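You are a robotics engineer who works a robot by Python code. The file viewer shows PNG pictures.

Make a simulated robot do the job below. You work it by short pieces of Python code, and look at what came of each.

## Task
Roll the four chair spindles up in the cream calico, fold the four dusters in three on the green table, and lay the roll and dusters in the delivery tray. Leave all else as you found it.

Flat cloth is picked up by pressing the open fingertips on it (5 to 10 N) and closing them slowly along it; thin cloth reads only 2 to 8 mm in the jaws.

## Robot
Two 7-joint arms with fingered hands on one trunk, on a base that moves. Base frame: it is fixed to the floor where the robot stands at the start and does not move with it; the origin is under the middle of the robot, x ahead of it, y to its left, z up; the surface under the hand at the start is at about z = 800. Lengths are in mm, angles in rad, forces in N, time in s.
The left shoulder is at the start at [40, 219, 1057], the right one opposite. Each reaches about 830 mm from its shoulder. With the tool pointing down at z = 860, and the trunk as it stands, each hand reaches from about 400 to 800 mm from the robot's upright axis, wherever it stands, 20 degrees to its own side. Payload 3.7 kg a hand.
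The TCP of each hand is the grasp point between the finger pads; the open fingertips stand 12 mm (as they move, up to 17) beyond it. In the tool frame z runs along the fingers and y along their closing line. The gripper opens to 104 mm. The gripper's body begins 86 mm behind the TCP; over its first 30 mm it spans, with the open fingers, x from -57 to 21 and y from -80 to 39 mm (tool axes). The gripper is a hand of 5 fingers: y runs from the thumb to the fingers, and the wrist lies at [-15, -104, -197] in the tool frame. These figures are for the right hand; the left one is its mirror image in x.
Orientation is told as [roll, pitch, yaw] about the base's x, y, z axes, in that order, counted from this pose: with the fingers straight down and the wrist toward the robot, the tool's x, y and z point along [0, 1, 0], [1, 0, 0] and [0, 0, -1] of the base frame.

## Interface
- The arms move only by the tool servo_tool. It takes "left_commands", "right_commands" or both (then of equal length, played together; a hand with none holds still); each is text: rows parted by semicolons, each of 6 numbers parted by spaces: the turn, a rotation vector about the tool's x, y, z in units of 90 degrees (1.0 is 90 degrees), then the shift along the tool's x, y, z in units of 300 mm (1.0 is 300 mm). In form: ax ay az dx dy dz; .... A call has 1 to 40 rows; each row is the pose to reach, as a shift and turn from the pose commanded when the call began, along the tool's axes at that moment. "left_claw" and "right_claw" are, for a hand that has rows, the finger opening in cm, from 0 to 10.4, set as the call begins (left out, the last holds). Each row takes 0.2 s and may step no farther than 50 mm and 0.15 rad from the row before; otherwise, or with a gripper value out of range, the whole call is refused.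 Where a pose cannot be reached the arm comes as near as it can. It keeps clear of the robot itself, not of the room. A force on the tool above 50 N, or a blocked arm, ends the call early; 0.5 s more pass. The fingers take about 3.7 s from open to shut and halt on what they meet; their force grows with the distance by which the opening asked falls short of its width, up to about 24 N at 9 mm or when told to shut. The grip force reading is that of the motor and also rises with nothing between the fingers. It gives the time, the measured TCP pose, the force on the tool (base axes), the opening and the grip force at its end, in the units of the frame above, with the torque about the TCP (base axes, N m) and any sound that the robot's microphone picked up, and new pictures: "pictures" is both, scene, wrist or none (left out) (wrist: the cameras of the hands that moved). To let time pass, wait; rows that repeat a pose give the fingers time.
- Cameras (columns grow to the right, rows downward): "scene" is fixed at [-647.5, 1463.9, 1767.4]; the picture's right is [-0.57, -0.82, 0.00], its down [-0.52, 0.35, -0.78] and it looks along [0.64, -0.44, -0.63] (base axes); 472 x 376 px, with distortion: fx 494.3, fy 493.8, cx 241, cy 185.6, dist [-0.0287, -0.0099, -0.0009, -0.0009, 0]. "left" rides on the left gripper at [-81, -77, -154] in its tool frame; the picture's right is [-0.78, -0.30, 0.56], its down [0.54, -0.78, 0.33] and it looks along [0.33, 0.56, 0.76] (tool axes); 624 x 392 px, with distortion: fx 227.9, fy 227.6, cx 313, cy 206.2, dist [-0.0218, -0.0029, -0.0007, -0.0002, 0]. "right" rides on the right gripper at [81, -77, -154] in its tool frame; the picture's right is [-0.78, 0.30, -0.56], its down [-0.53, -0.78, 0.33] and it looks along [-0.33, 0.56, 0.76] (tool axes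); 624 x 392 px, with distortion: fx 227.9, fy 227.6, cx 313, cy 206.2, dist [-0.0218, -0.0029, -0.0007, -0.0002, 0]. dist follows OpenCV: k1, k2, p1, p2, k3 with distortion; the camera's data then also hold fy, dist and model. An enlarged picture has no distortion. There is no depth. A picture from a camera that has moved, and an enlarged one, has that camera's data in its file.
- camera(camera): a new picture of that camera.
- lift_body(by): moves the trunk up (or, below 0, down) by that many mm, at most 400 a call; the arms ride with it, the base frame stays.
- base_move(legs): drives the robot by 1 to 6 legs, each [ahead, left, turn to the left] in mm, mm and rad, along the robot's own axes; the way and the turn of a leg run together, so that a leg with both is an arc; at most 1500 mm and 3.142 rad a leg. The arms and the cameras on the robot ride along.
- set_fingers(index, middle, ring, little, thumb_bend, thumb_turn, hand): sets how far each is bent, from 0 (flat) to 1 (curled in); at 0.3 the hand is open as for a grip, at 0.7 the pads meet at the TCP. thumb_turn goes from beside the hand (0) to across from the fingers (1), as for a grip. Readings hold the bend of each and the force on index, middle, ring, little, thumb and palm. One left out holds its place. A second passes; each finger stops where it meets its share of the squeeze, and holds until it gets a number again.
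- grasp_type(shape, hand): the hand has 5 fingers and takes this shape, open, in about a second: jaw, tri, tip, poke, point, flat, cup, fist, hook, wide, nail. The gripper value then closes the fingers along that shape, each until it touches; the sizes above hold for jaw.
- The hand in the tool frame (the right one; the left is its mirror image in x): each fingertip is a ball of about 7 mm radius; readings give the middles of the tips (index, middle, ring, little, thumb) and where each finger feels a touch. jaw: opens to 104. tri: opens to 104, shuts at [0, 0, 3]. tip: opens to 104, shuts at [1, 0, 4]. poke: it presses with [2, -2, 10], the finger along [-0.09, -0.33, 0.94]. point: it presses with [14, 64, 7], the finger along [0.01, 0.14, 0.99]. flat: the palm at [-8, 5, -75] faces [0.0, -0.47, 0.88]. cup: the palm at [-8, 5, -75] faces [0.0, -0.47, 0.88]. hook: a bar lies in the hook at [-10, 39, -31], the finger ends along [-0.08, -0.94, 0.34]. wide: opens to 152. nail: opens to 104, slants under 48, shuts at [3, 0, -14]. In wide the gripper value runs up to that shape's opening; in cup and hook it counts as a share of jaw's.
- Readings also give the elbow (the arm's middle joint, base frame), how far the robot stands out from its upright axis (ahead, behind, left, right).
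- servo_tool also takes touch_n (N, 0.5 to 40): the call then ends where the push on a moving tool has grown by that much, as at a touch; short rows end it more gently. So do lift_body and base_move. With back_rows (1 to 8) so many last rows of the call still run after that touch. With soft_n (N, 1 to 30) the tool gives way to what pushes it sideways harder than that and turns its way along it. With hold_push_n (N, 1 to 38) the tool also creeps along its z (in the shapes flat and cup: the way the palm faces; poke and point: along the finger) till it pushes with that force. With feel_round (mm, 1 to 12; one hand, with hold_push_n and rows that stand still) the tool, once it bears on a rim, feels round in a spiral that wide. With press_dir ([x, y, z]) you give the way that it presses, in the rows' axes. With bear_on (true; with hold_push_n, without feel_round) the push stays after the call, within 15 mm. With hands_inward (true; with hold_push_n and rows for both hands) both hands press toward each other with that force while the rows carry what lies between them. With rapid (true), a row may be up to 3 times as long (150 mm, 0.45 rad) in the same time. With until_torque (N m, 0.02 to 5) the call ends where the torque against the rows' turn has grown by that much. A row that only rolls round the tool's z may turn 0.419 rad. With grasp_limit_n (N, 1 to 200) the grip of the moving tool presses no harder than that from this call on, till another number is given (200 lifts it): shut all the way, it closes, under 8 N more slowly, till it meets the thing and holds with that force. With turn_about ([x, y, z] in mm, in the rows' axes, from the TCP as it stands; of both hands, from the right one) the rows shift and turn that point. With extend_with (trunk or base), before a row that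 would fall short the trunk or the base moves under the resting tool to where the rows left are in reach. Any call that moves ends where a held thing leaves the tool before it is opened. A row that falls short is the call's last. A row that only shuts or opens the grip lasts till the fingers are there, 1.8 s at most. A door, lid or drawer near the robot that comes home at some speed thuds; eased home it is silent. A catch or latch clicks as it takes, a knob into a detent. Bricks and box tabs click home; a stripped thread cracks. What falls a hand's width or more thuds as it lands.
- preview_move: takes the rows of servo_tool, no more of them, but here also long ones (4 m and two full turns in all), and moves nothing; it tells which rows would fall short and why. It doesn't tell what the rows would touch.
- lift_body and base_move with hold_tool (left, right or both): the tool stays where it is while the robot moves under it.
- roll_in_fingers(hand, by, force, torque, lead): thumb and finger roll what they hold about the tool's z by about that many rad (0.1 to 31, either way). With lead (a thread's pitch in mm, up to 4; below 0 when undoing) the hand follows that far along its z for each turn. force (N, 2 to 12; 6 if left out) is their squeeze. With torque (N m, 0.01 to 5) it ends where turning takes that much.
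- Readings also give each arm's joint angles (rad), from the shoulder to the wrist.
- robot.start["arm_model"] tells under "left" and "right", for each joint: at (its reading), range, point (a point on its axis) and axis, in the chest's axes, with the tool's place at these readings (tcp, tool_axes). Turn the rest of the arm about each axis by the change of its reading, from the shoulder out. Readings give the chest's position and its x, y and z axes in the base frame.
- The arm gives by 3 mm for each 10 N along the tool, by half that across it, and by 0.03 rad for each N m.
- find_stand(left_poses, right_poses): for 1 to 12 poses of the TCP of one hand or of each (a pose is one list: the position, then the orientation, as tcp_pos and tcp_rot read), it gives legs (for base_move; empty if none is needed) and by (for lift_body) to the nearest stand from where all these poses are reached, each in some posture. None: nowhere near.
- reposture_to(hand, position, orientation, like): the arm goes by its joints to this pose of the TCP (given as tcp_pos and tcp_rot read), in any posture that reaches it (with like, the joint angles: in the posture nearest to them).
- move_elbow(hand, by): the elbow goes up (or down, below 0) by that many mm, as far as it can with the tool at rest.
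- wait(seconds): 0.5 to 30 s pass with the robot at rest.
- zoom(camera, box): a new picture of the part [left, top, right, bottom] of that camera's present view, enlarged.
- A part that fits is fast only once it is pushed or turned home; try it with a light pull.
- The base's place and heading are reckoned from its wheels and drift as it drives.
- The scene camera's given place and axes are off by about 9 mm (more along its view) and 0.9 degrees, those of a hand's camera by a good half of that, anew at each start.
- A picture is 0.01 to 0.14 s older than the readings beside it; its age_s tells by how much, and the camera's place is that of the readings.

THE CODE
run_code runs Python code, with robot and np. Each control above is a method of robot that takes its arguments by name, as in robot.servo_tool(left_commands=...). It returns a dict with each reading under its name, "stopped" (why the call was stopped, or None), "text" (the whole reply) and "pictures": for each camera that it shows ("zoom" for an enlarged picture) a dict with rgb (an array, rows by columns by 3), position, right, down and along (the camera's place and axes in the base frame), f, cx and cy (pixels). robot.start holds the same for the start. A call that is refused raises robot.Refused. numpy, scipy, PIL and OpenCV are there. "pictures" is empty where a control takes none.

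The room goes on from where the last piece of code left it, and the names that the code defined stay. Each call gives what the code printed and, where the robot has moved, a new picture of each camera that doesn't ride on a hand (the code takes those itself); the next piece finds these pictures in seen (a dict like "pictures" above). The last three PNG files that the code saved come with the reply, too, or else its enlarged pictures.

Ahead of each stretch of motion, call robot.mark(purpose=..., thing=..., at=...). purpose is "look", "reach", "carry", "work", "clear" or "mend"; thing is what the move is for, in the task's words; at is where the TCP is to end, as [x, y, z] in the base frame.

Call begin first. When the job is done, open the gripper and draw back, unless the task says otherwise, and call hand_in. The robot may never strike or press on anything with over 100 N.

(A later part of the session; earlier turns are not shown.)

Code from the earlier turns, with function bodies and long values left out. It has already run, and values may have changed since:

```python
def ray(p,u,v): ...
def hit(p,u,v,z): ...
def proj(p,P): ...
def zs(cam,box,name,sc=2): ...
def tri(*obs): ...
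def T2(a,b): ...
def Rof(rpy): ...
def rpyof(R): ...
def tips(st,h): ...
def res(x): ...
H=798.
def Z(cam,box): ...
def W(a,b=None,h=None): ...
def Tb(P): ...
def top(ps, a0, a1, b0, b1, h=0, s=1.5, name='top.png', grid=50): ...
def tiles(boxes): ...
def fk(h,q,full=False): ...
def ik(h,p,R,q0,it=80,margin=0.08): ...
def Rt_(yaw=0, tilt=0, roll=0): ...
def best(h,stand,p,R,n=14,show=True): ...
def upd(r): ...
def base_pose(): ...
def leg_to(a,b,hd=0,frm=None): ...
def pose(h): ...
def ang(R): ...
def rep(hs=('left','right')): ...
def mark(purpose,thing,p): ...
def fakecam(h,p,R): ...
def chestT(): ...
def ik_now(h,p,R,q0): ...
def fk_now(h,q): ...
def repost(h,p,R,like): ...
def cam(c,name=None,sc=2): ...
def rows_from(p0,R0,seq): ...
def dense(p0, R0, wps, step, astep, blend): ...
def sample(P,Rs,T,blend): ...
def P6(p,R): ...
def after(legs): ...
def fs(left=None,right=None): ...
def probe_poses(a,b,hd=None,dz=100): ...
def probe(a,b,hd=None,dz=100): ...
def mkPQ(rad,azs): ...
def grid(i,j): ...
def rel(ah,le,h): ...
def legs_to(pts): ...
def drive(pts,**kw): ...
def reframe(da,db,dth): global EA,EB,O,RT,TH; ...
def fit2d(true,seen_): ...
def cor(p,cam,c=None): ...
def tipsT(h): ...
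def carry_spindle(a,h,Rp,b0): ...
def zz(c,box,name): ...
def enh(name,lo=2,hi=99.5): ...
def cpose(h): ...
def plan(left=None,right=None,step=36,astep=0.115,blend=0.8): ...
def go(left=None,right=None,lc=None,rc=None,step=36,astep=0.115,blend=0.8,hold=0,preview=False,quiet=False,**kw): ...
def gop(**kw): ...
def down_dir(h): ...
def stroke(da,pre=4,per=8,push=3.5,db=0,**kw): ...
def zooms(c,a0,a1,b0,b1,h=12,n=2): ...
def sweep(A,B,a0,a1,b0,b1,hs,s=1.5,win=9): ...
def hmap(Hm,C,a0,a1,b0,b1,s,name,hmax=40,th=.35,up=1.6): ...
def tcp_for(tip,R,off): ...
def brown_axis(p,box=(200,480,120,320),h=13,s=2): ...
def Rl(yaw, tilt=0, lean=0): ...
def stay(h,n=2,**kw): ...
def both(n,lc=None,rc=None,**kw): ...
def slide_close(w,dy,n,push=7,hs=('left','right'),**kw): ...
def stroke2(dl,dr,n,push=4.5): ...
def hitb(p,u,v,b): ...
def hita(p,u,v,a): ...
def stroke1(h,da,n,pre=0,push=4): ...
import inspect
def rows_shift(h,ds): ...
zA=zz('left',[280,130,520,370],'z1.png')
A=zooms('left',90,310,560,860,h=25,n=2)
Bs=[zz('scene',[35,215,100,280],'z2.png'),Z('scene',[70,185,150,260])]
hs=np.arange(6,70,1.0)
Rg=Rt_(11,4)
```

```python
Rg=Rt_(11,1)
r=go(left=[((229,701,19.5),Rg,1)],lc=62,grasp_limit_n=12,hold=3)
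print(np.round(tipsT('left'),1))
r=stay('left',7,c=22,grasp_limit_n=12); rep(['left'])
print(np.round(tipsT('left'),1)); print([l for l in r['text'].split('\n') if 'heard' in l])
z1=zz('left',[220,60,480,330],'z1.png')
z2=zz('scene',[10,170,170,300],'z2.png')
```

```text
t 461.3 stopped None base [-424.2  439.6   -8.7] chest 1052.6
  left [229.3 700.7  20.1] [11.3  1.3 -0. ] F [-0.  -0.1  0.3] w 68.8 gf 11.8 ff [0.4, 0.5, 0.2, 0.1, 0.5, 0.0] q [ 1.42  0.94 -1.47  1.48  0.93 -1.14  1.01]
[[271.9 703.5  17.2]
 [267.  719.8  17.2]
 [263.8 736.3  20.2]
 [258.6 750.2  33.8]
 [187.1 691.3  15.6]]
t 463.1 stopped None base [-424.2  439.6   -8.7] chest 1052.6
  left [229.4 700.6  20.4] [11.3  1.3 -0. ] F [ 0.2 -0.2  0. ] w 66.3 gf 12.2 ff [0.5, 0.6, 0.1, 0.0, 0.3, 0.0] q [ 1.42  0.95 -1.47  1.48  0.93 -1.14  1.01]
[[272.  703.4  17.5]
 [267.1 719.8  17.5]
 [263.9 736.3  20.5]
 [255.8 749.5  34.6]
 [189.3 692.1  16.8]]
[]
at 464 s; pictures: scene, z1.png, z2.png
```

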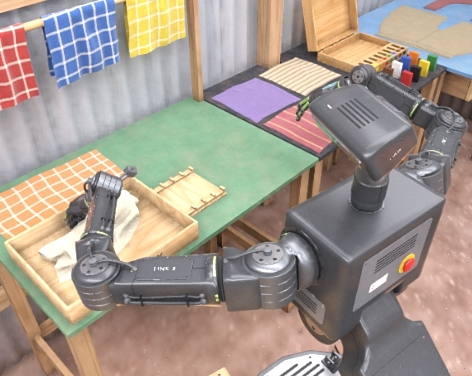

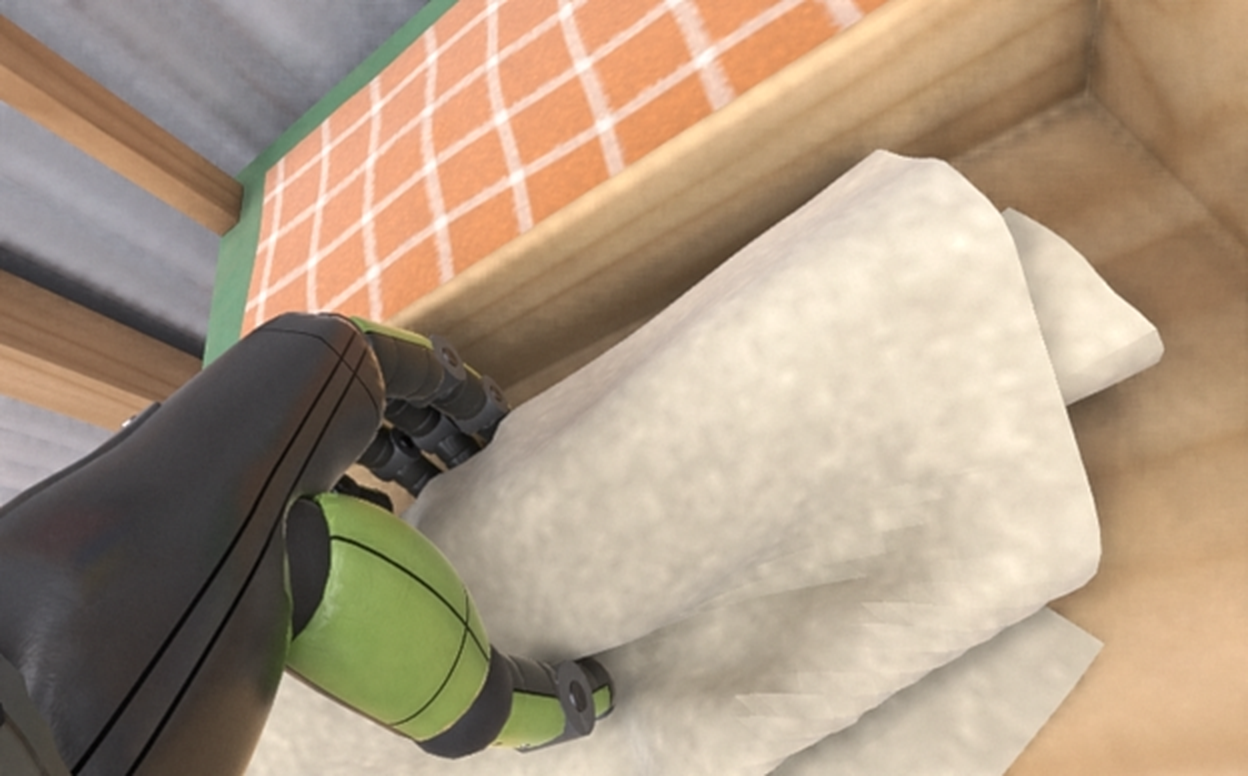

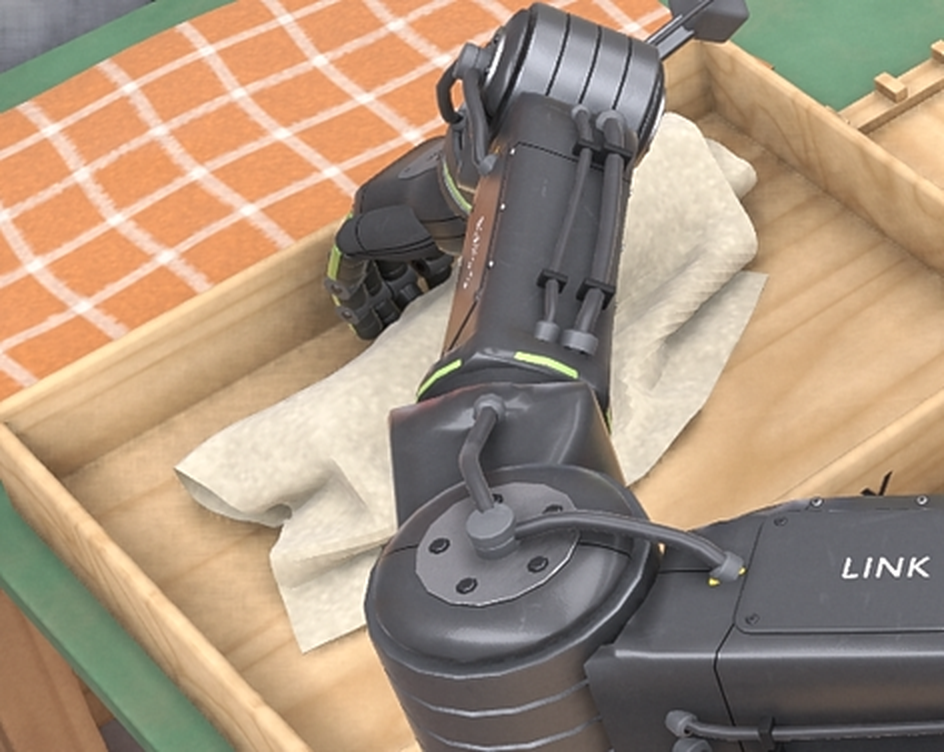

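```python
mark('carry','calico roll',[229,701,45])
r=go(left=[((229,701,16.5),Rg,1.5)],lc=22,grasp_limit_n=15,hold=3)
print(np.round(tipsT('left'),1))
r=go(left=[((229,701,45),Rg,7)],hold=2)
print(np.round(tipsT('left'),1)); print([l for l in r['text'].split('\n') if 'heard' in l])
z1=zz('left',[220,60,480,330],'z1.png')
z2=zz('scene',[10,170,170,300],'z2.png')
```

```text
t 466.4 stopped None base [-424.2  439.6   -8.7] chest 1052.6
  left [229.6 700.8  18.6] [11.1  1.1  0. ] F [0.7 0.7 5. ] w 46.4 gf 15.0 ff [0.5, 1.0, 0.0, 0.0, 2.1, 0.0] q [ 1.42  0.94 -1.47  1.47  0.93 -1.14  1.01]
[[262.5 700.1  15.5]
 [258.3 717.6  15.5]
 [255.2 734.1  19. ]
 [248.6 748.4  32.6]
 [202.2 694.6  17.6]]
t 468.2 stopped None base [-424.3  439.6   -8.7] chest 1052.6
  left [229.1 701.3  44.3] [11.2  1.  -0.1] F [-0.1 -0.3 -2.3] w 46.0 gf 14.6 ff [0.5, 0.6, 0.0, 0.0, 0.8, 0.0] q [ 1.45  0.95 -1.44  1.48  0.96 -1.19  0.98]
[[262.  700.6  41.2]
 [257.7 718.1  41.1]
 [254.5 734.9  44.8]
 [247.2 748.6  57.2]
 [201.7 695.1  43.3]]
[]
at 469 s; pictures: scene, z1.png, z2.png
```

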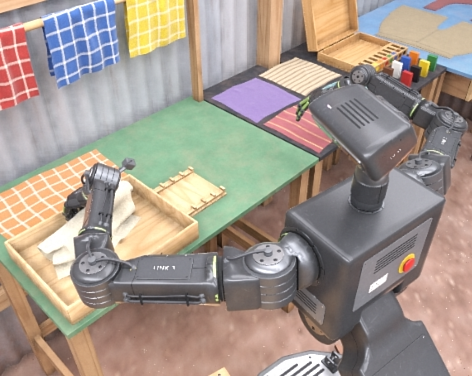

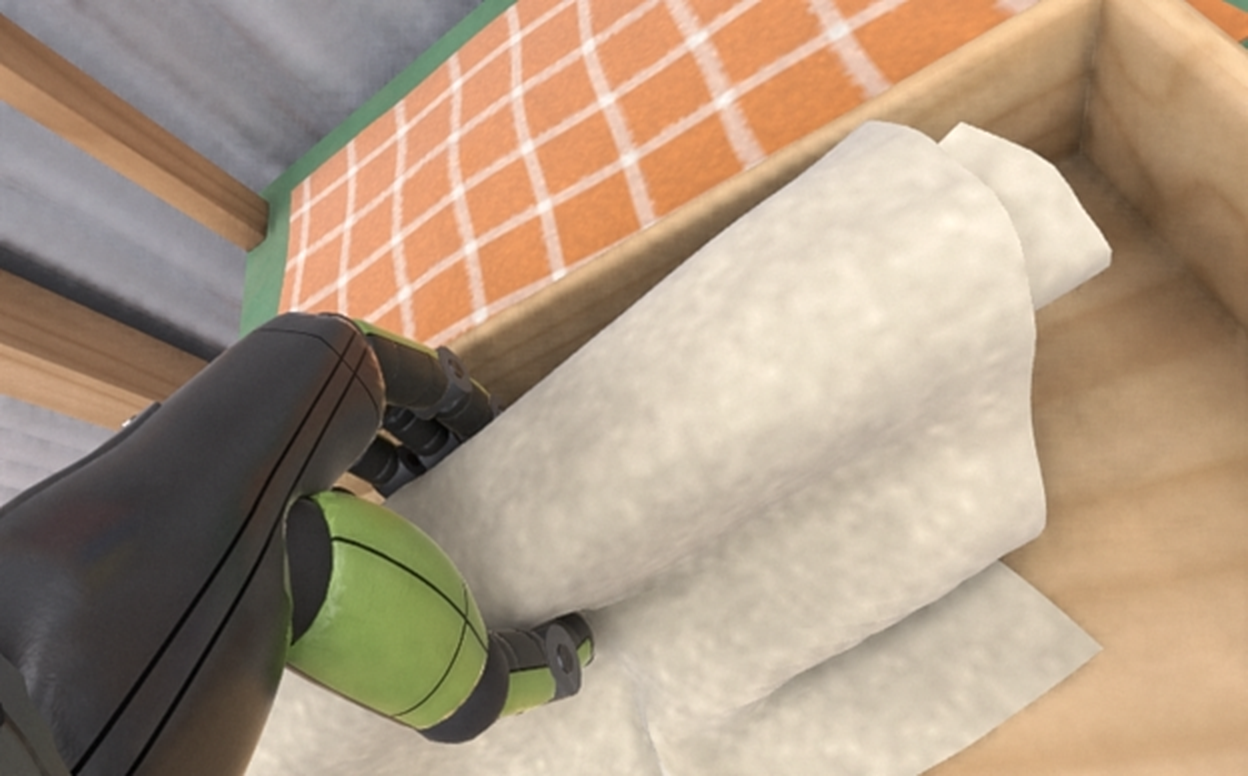

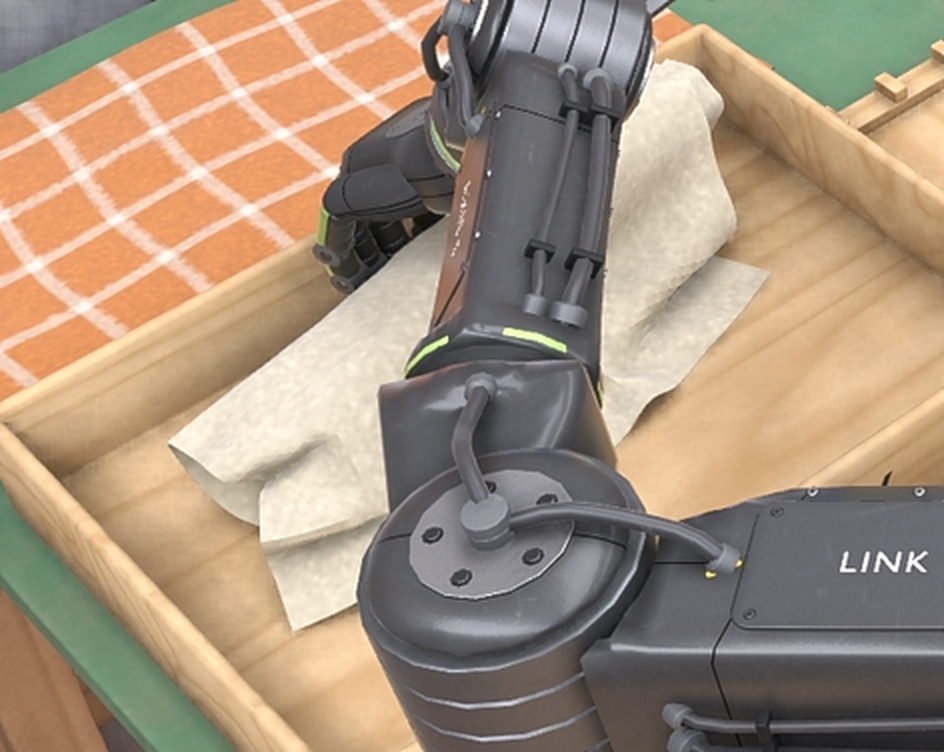

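```python
mark('work','calico roll: wind the free end under it',[270,708,165])
r=gop(left=[((229,703,90),Rt_(7,3),16),((270,708,165),Rt_(-2,10),20)],hold=2)
print([l for l in r['text'].split('\n') if 'heard' in l])
pl=cam('left','l.png')
z2=zz('scene',[10,120,190,300],'z2.png')
z1=zz('left',[260,60,560,360],'z1.png')
```

```text
9 rows; every row is in reach
t 472.2 stopped None base [-424.3  439.6   -8.7] chest 1052.2
  left [270.6 707.  165.2] [-2.   9.9  0. ] F [ 0.1 -0.2 -1.9] w 45.8 gf 15.4 ff [0.7, 0.7, 0.0, 0.1, 0.7, 0.0] q [ 1.63  0.94 -1.36  1.35  1.12 -1.12  0.57]
[]
at 474 s; pictures: scene, l.png, z2.png, z1.png
```

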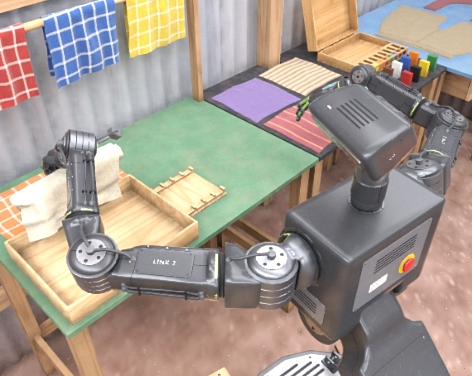

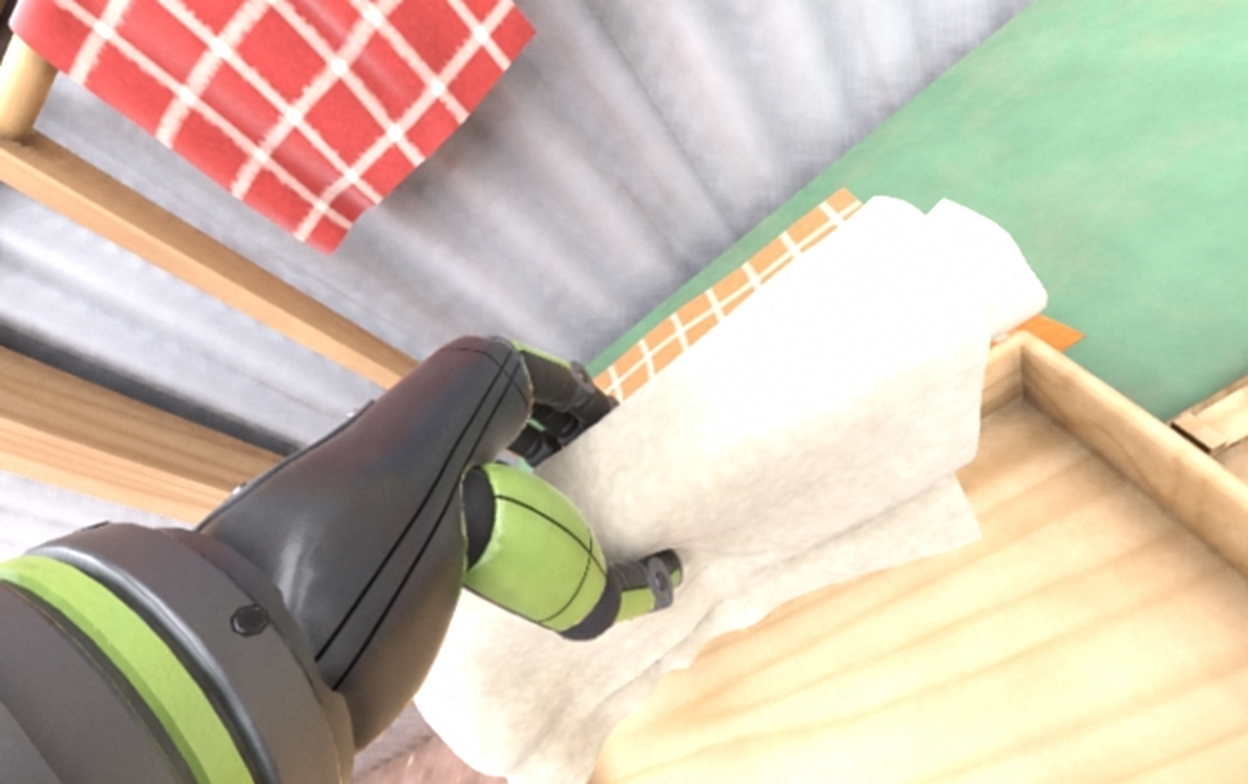

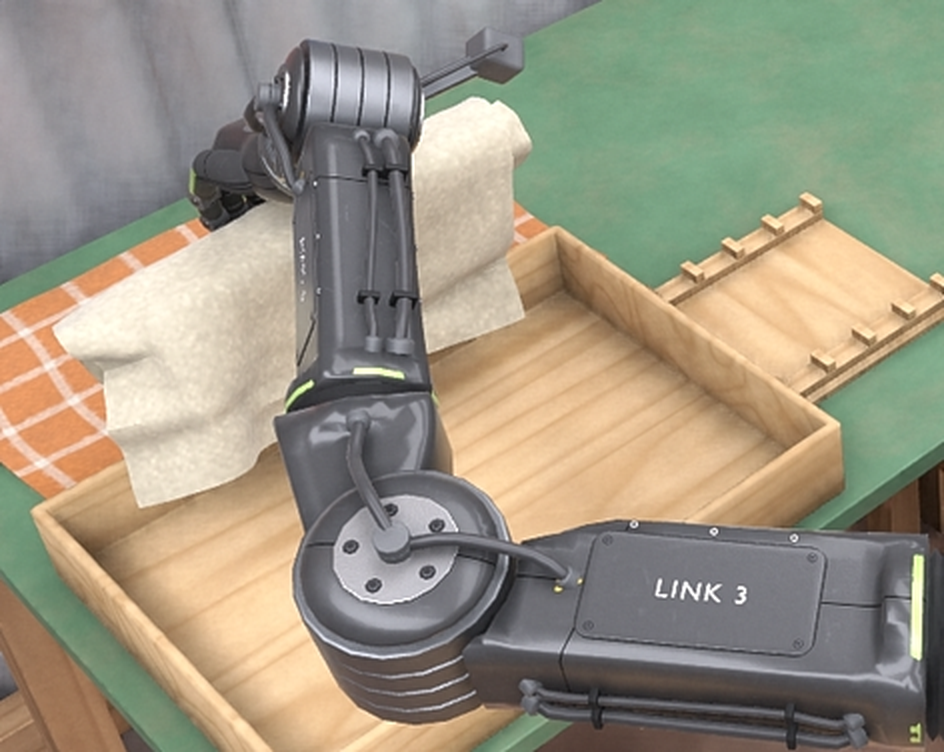

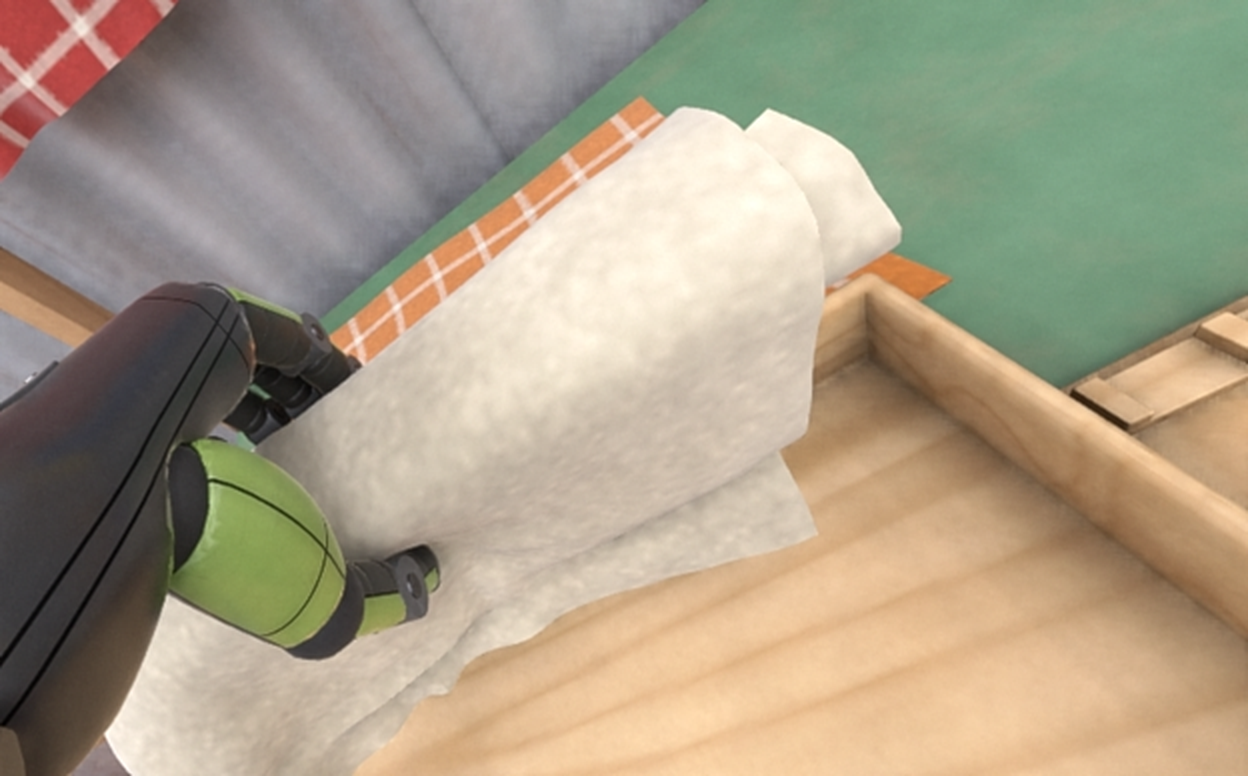

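```python
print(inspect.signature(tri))
def tri2(pa,ua,pb,ub):
    oa,da=pa['position'],None
    A0=hit(pa,ua[0]/2,ua[1]/2,H+0.); A1=hit(pa,ua[0]/2,ua[1]/2,H+100.)
    B0_=hit(pb,ub[0]/2,ub[1]/2,H+0.); B1=hit(pb,ub[0]/2,ub[1]/2,H+100.)
    da=A1-A0; db=B1-B0_
    s=np.linalg.lstsq(np.c_[da,-db],B0_-A0,rcond=None)[0]
    Pa=A0+s[0]*da; Pb=B0_+s[1]*db
    return np.round(Tb((Pa+Pb)/2),0), round(float(np.linalg.norm(Pa-Pb)),1)
print('tail R',tri2(z1,(816,535),z2,(525,318)))
print('kink R',tri2(z1,(785,450),z2,(508,256)))
print('flap fold',tri2(z1,(900,238),z2,(531,145)))
print('flap edge',tri2(z1,(768,110),z2,(496,102)))
z3=zz('left',[200,280,420,392],'z3.png')
for bb in (850,860,870): print('tail L',np.round(Tb(hitb(z2,138/2,507/2,bb)),0) if True else '', 'far L',np.round(Tb(hitb(z2,54/2,328/2,bb)),0))
```

```text
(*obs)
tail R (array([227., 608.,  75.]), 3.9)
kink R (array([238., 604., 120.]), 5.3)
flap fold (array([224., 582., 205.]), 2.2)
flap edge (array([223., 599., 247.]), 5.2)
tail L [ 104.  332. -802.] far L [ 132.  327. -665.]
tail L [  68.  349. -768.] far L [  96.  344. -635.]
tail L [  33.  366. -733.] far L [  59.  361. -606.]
at 477 s; pictures: z3.png
```

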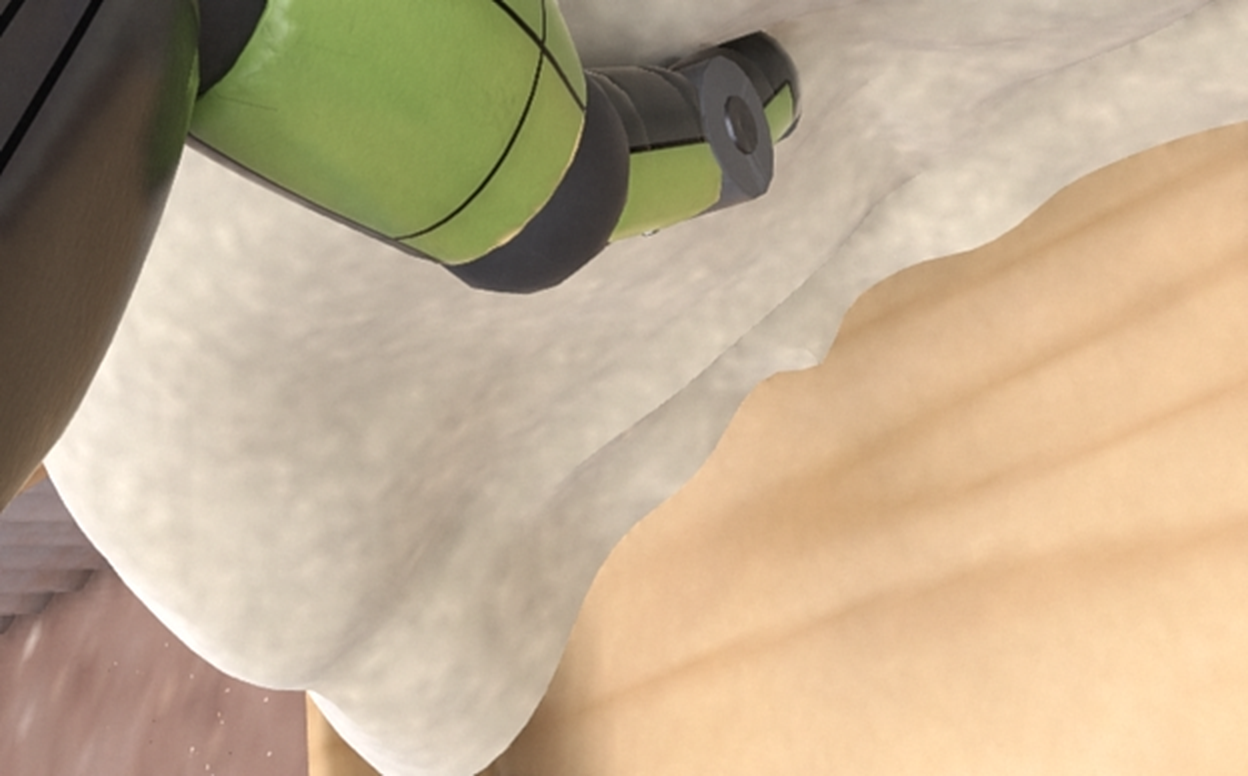

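```python
for aa in (230,245,260):
    print(aa,'tail R',np.round(hita(z1,816/2,535/2,aa)),np.round(hita(z2,525/2,318/2,aa)),'tail L',np.round(hita(z2,138/2,507/2,aa)),'mid',np.round(hita(z1,530/2,640/2,aa)),np.round(hita(z2,240/2,476/2,aa)))
    print('   flap fold',np.round(hita(z1,900/2,238/2,aa)),np.round(hita(z2,531/2,145/2,aa)))
print('corner check',tri2(z1,(868,275),z2,(557,228)), tri2(z1,(868,358),z2,(562,288)))
print(np.round(Tb(z1['position'])),np.round(Tb(z2['position'])))
print('top ridge', [np.round(hita(z2,u/2,v/2,285)) for u,v in [(100,292),(200,238),(430,117),(470,98)]])
```

```text
230 tail R [230. 605.  59.] [230. 608.  73.] tail L [230. 879.  96.] mid [230. 703.  96.] [230. 818.  77.]
   flap fold [230. 576. 195.] [230. 580. 200.]
245 tail R [245. 599.   2.] [245. 600.  60.] tail L [245. 875.  82.] mid [245. 720.  47.] [245. 813.  63.]
   flap fold [245. 563. 169.] [245. 571. 188.]
260 tail R [260. 593. -55.] [260. 592.  46.] tail L [260. 871.  68.] mid [260. 737.  -1.] [260. 808.  49.]
   flap fold [260. 551. 144.] [260. 563. 177.]
corner check (array([298., 532.,  70.]), 1.5) (array([291., 540.,  24.]), 2.5)
[166. 629. 303.] [-726. 1131.  961.]
top ridge [array([285., 841., 205.]), array([285., 777., 208.]), array([285., 616., 214.]), array([285., 585., 213.])]
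at 477 s; pictures: none, as the robot has not moved
```

```python
mark('work','calico roll: wind the free end under it',[236,708,45])
r=gop(left=[((320,708,188),Rt_(-2,14),24),((360,708,180),Rt_(-2,16),20),((360,708,125),Rt_(-2,15),20),((318,708,92),Rt_(-2,8),18),((262,708,80),Rt_(-2,-2),18),((240,708,55),Rt_(-2,-10),14)],blend=0.5)
print([l for l in r['text'].split('\n') if 'heard' in l])
z2=zz('scene',[10,150,170,300],'z2.png')
z1=zz('left',[260,60,560,360],'z1.png')
```

```text
17 rows; every row is in reach
t 480.7 stopped None base [-424.2  439.6   -8.7] chest 1052.4
  left [239.5 708.8  55.2] [-2.  -9.9  0.1] F [-0.1  0.1 -2. ] w 45.2 gf 14.7 ff [0.8, 2.0, 0.0, 0.0, 0.8, 0.0] q [ 1.52  0.85 -1.43  1.17  1.29 -1.23  0.46]
[]
at 482 s; pictures: scene, z2.png, z1.png
```

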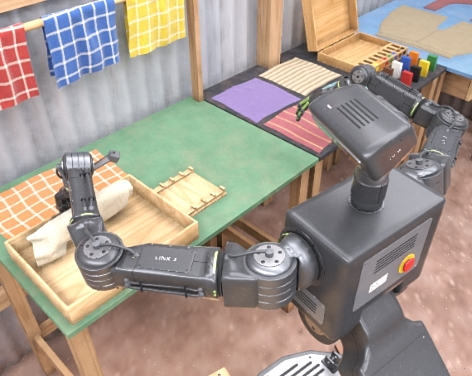

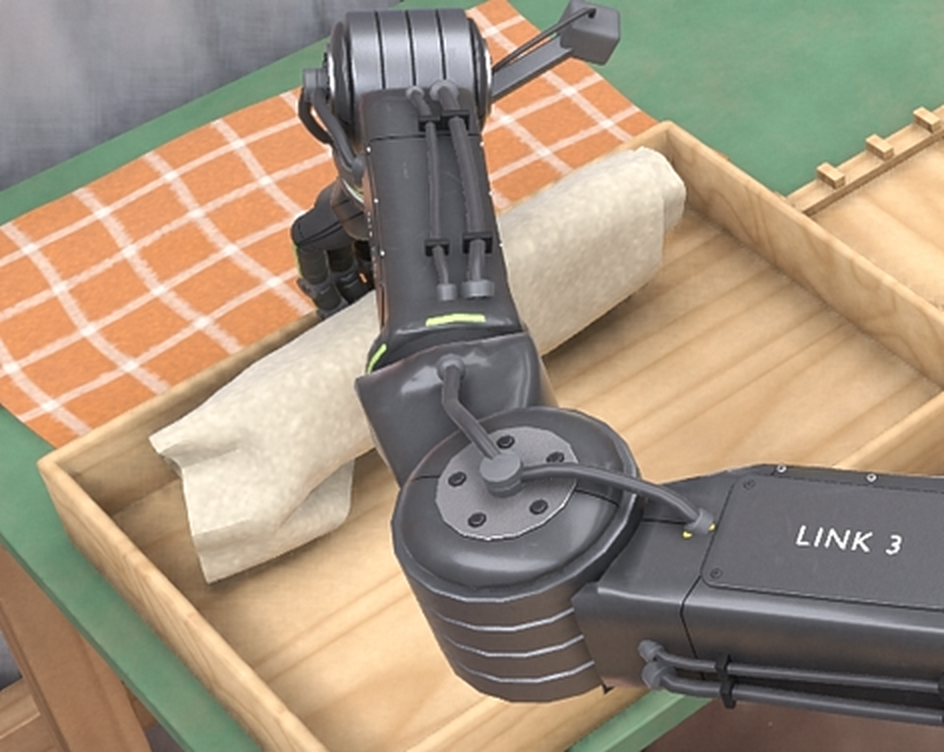

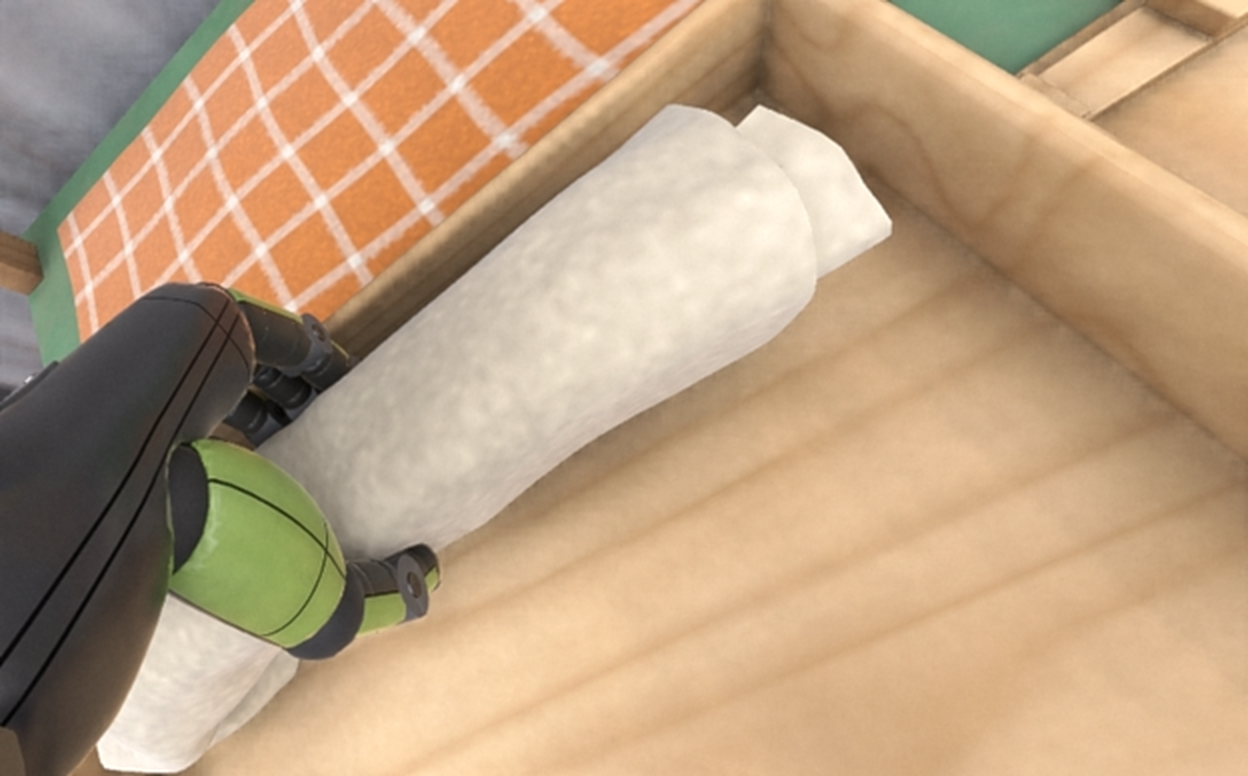

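```python
z2=zz('scene',[25,215,95,285],'z2.png')
z1=zz('left',[230,290,370,392],'z1.png')
for nm,(u,v) in dict(a=(207,582),b=(345,520),c=(352,462)).items():
    pass
print(np.round(tipsT('left'),1))
```

```text
[[269.  702.   46.7]
 [269.3 717.7  46.4]
 [271.5 735.7  49.8]
 [269.2 749.8  63. ]
 [210.9 707.9  58.6]]
at 485 s; pictures: z2.png, z1.png
```

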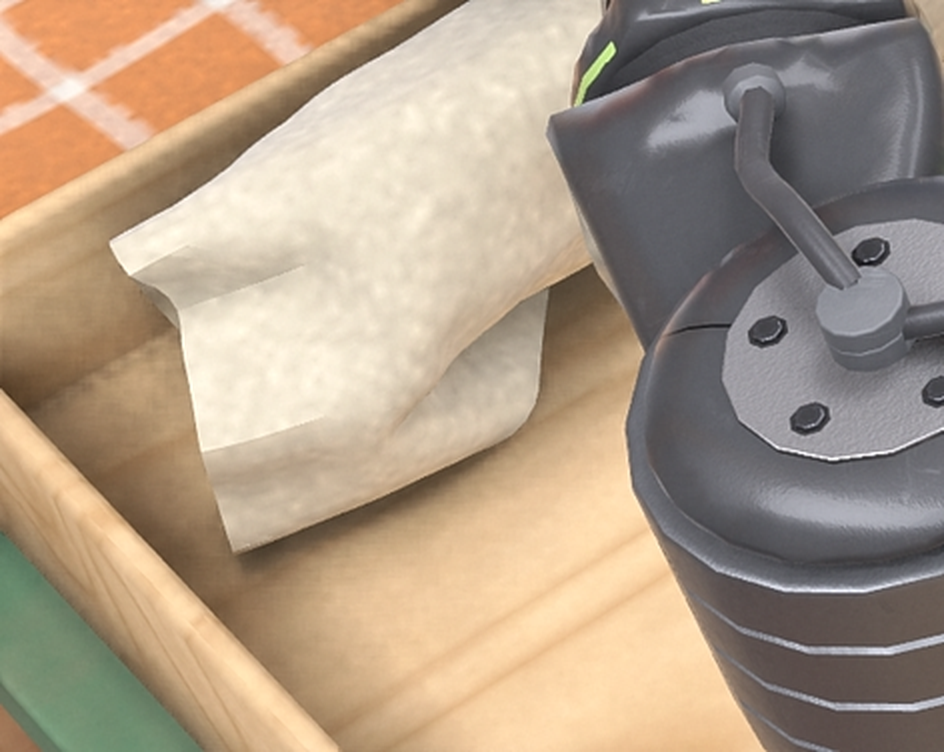

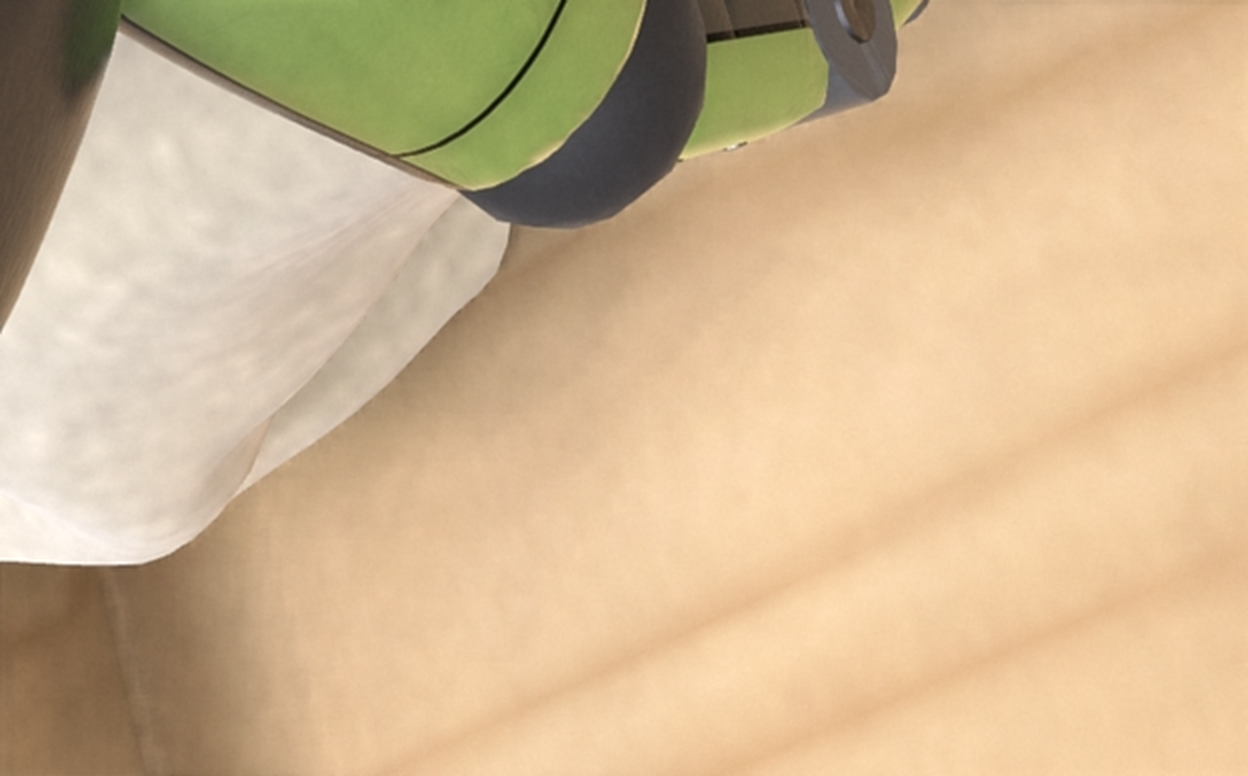

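```python
mark('carry','calico roll',[208,708,31])
r=gop(left=[((220,708,44),Rt_(-2,-17),9),((209,708,37),Rt_(-2,-24),7)])
print(np.round(tipsT('left'),1))
r=go(left=[((206,708,29),Rt_(-2,-25),3)],touch_n=3.5)
print(np.round(tipsT('left'),1))
z2=zz('scene',[10,150,170,300],'z2.png')
z1=zz('left',[230,60,560,390],'z1.png')
```

```text
7 rows; every row is in reach
t 487.0 stopped None base [-424.3  439.6   -8.7] chest 1052.4
  left [208.9 707.8  36.3] [ -2.  -24.1  -0.2] F [-0.4  0.1 -2.7] w 45.2 gf 15.5 ff [1.0, 1.6, 0.0, 0.0, 0.8, 0.0] q [ 1.51  0.76 -1.43  1.01  1.4  -1.42  0.36]
[[235.4 701.2  20.8]
 [235.6 716.9  20.5]
 [238.5 734.8  23.3]
 [239.6 748.9  36.7]
 [182.  706.9  46.6]]
t 488.8 stopped stopped in row 5 (left hand): the force on the tool changed by as much as was asked; the commanded pose now lies on the row's line, as far along as the tool got base [-424.2  439.6   -8.7] chest 1052.4
  left [207.1 708.2  32. ] [ -1.9 -24.4   0.2] F [ 0.   0.1 -1.8] w 45.2 gf 15.0 ff [0.9, 1.3, 0.0, 0.0, 0.8, 0.0] q [ 1.5   0.76 -1.43  1.01  1.4  -1.42  0.36]
[[233.6 701.6  16.3]
 [233.8 717.3  16.1]
 [236.7 735.2  19.1]
 [237.8 749.3  32.6]
 [180.2 707.2  42.4]]
at 490 s; pictures: scene, z2.png, z1.png
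```

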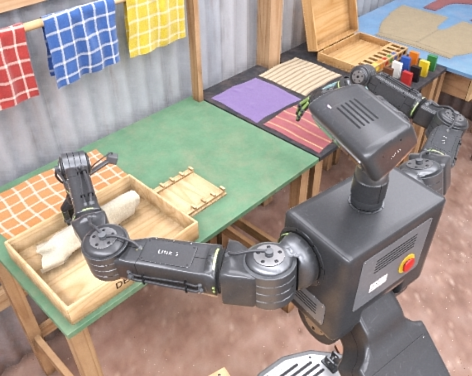

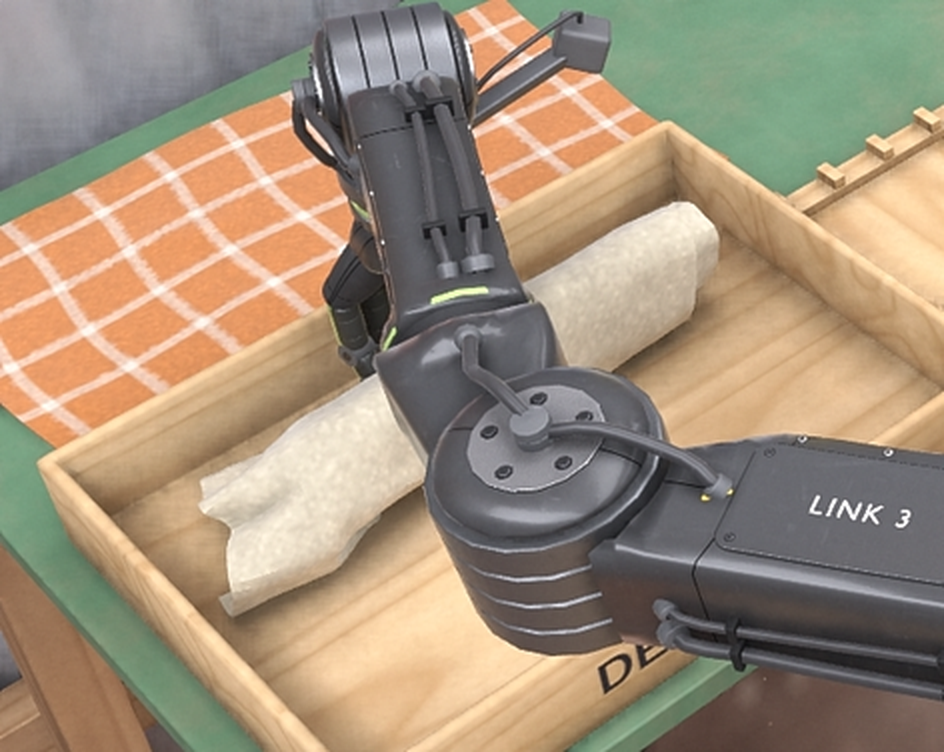

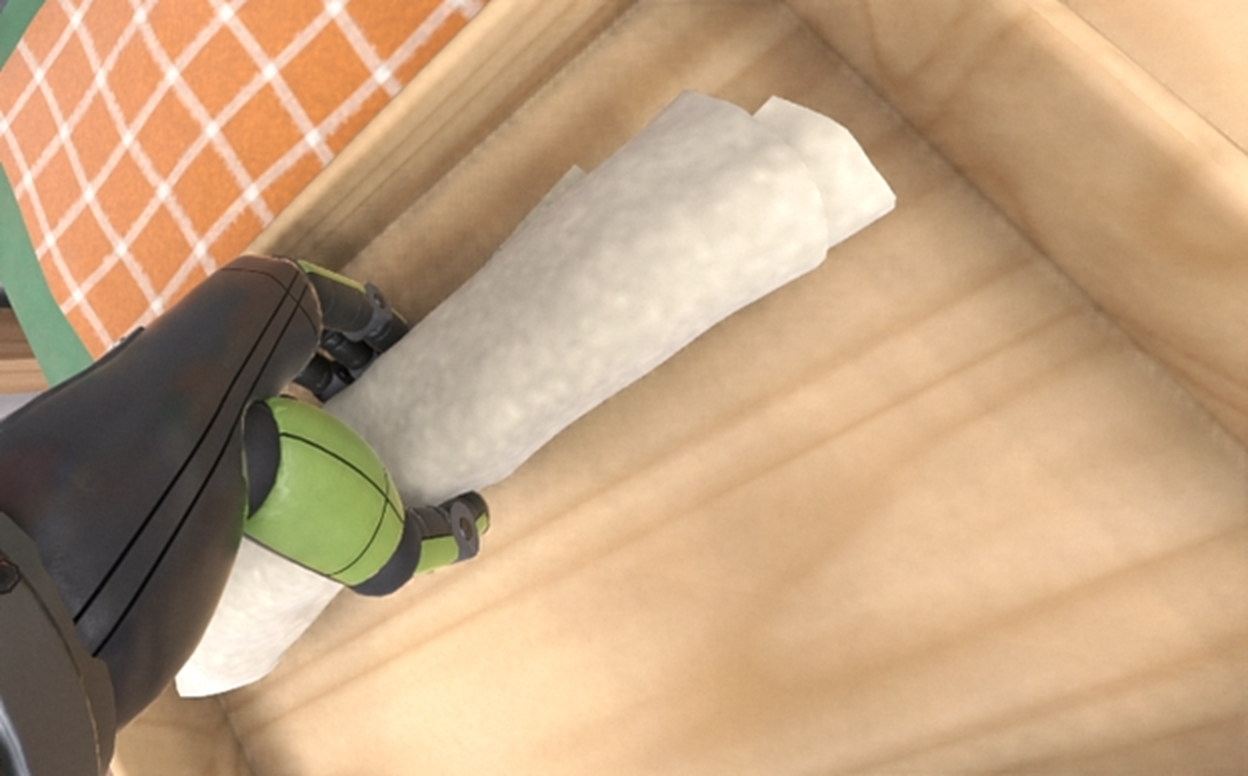

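```python
mark('clear','calico roll',[212,708,43])
r=go(left=[((212,708,43),Rt_(-2,-22),2)],lc=80,hold=1)
print([l for l in r['text'].split('\n') if 'heard' in l])
print(np.round(tipsT('left'),1))
z2=zz('scene',[10,150,170,300],'z2.png')
z1=zz('left',[230,60,560,390],'z1.png')
```

```text
t 492.9 stopped None base [-424.3  439.6   -8.7] chest 1052.4
  left [211.7 707.4  42.7] [ -2.3 -22.7  -0.3] F [-0.2  0.  -0.7] w 78.5 gf 0.1 ff [0.1, 0.1, 0.0, 0.0, 0.0, 0.0] q [ 1.52  0.77 -1.42  1.02  1.39 -1.41  0.37]
[]
[[253.4 699.9  20.1]
 [253.5 715.6  21.5]
 [256.2 732.9  24.2]
 [262.5 747.7  36.8]
 [166.4 709.3  58.6]]
at 494 s; pictures: scene, z2.png, z1.png
```

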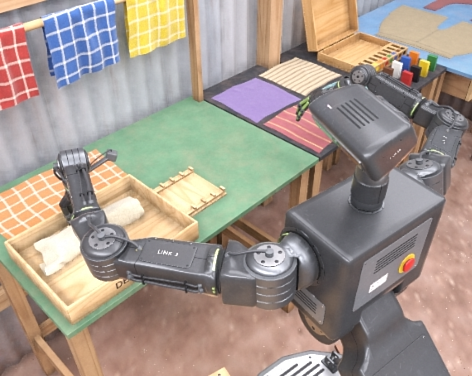

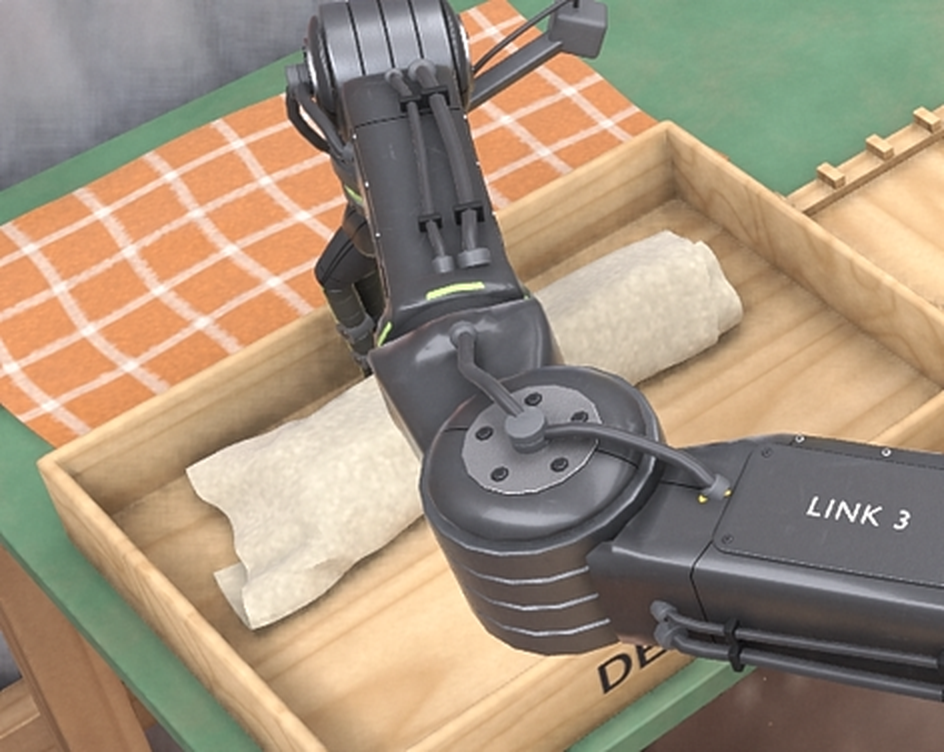

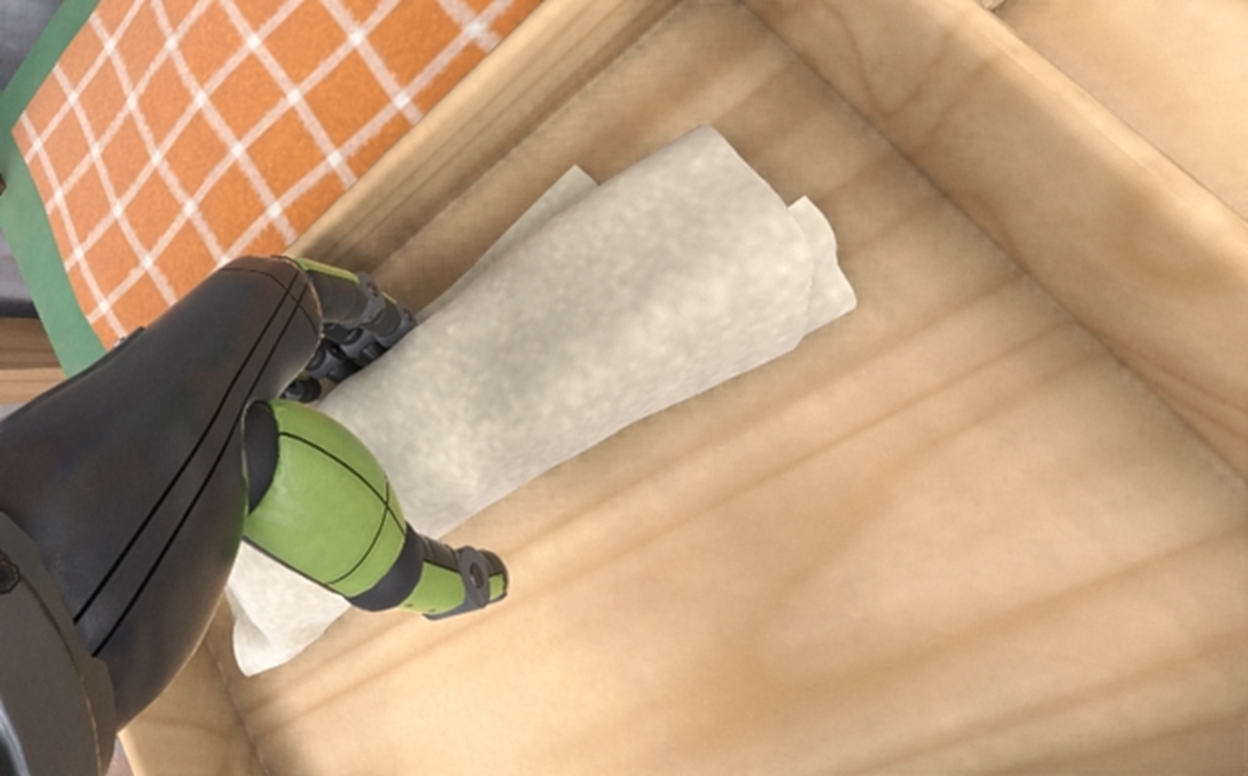

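```python
t=top([z1],100,340,520,920,h=15,s=2.6,name='top.png')
t=top([z2],100,340,520,920,h=15,s=2.6,name='top2.png')
```

```text
at 494 s; pictures: top.png, top2.png
```

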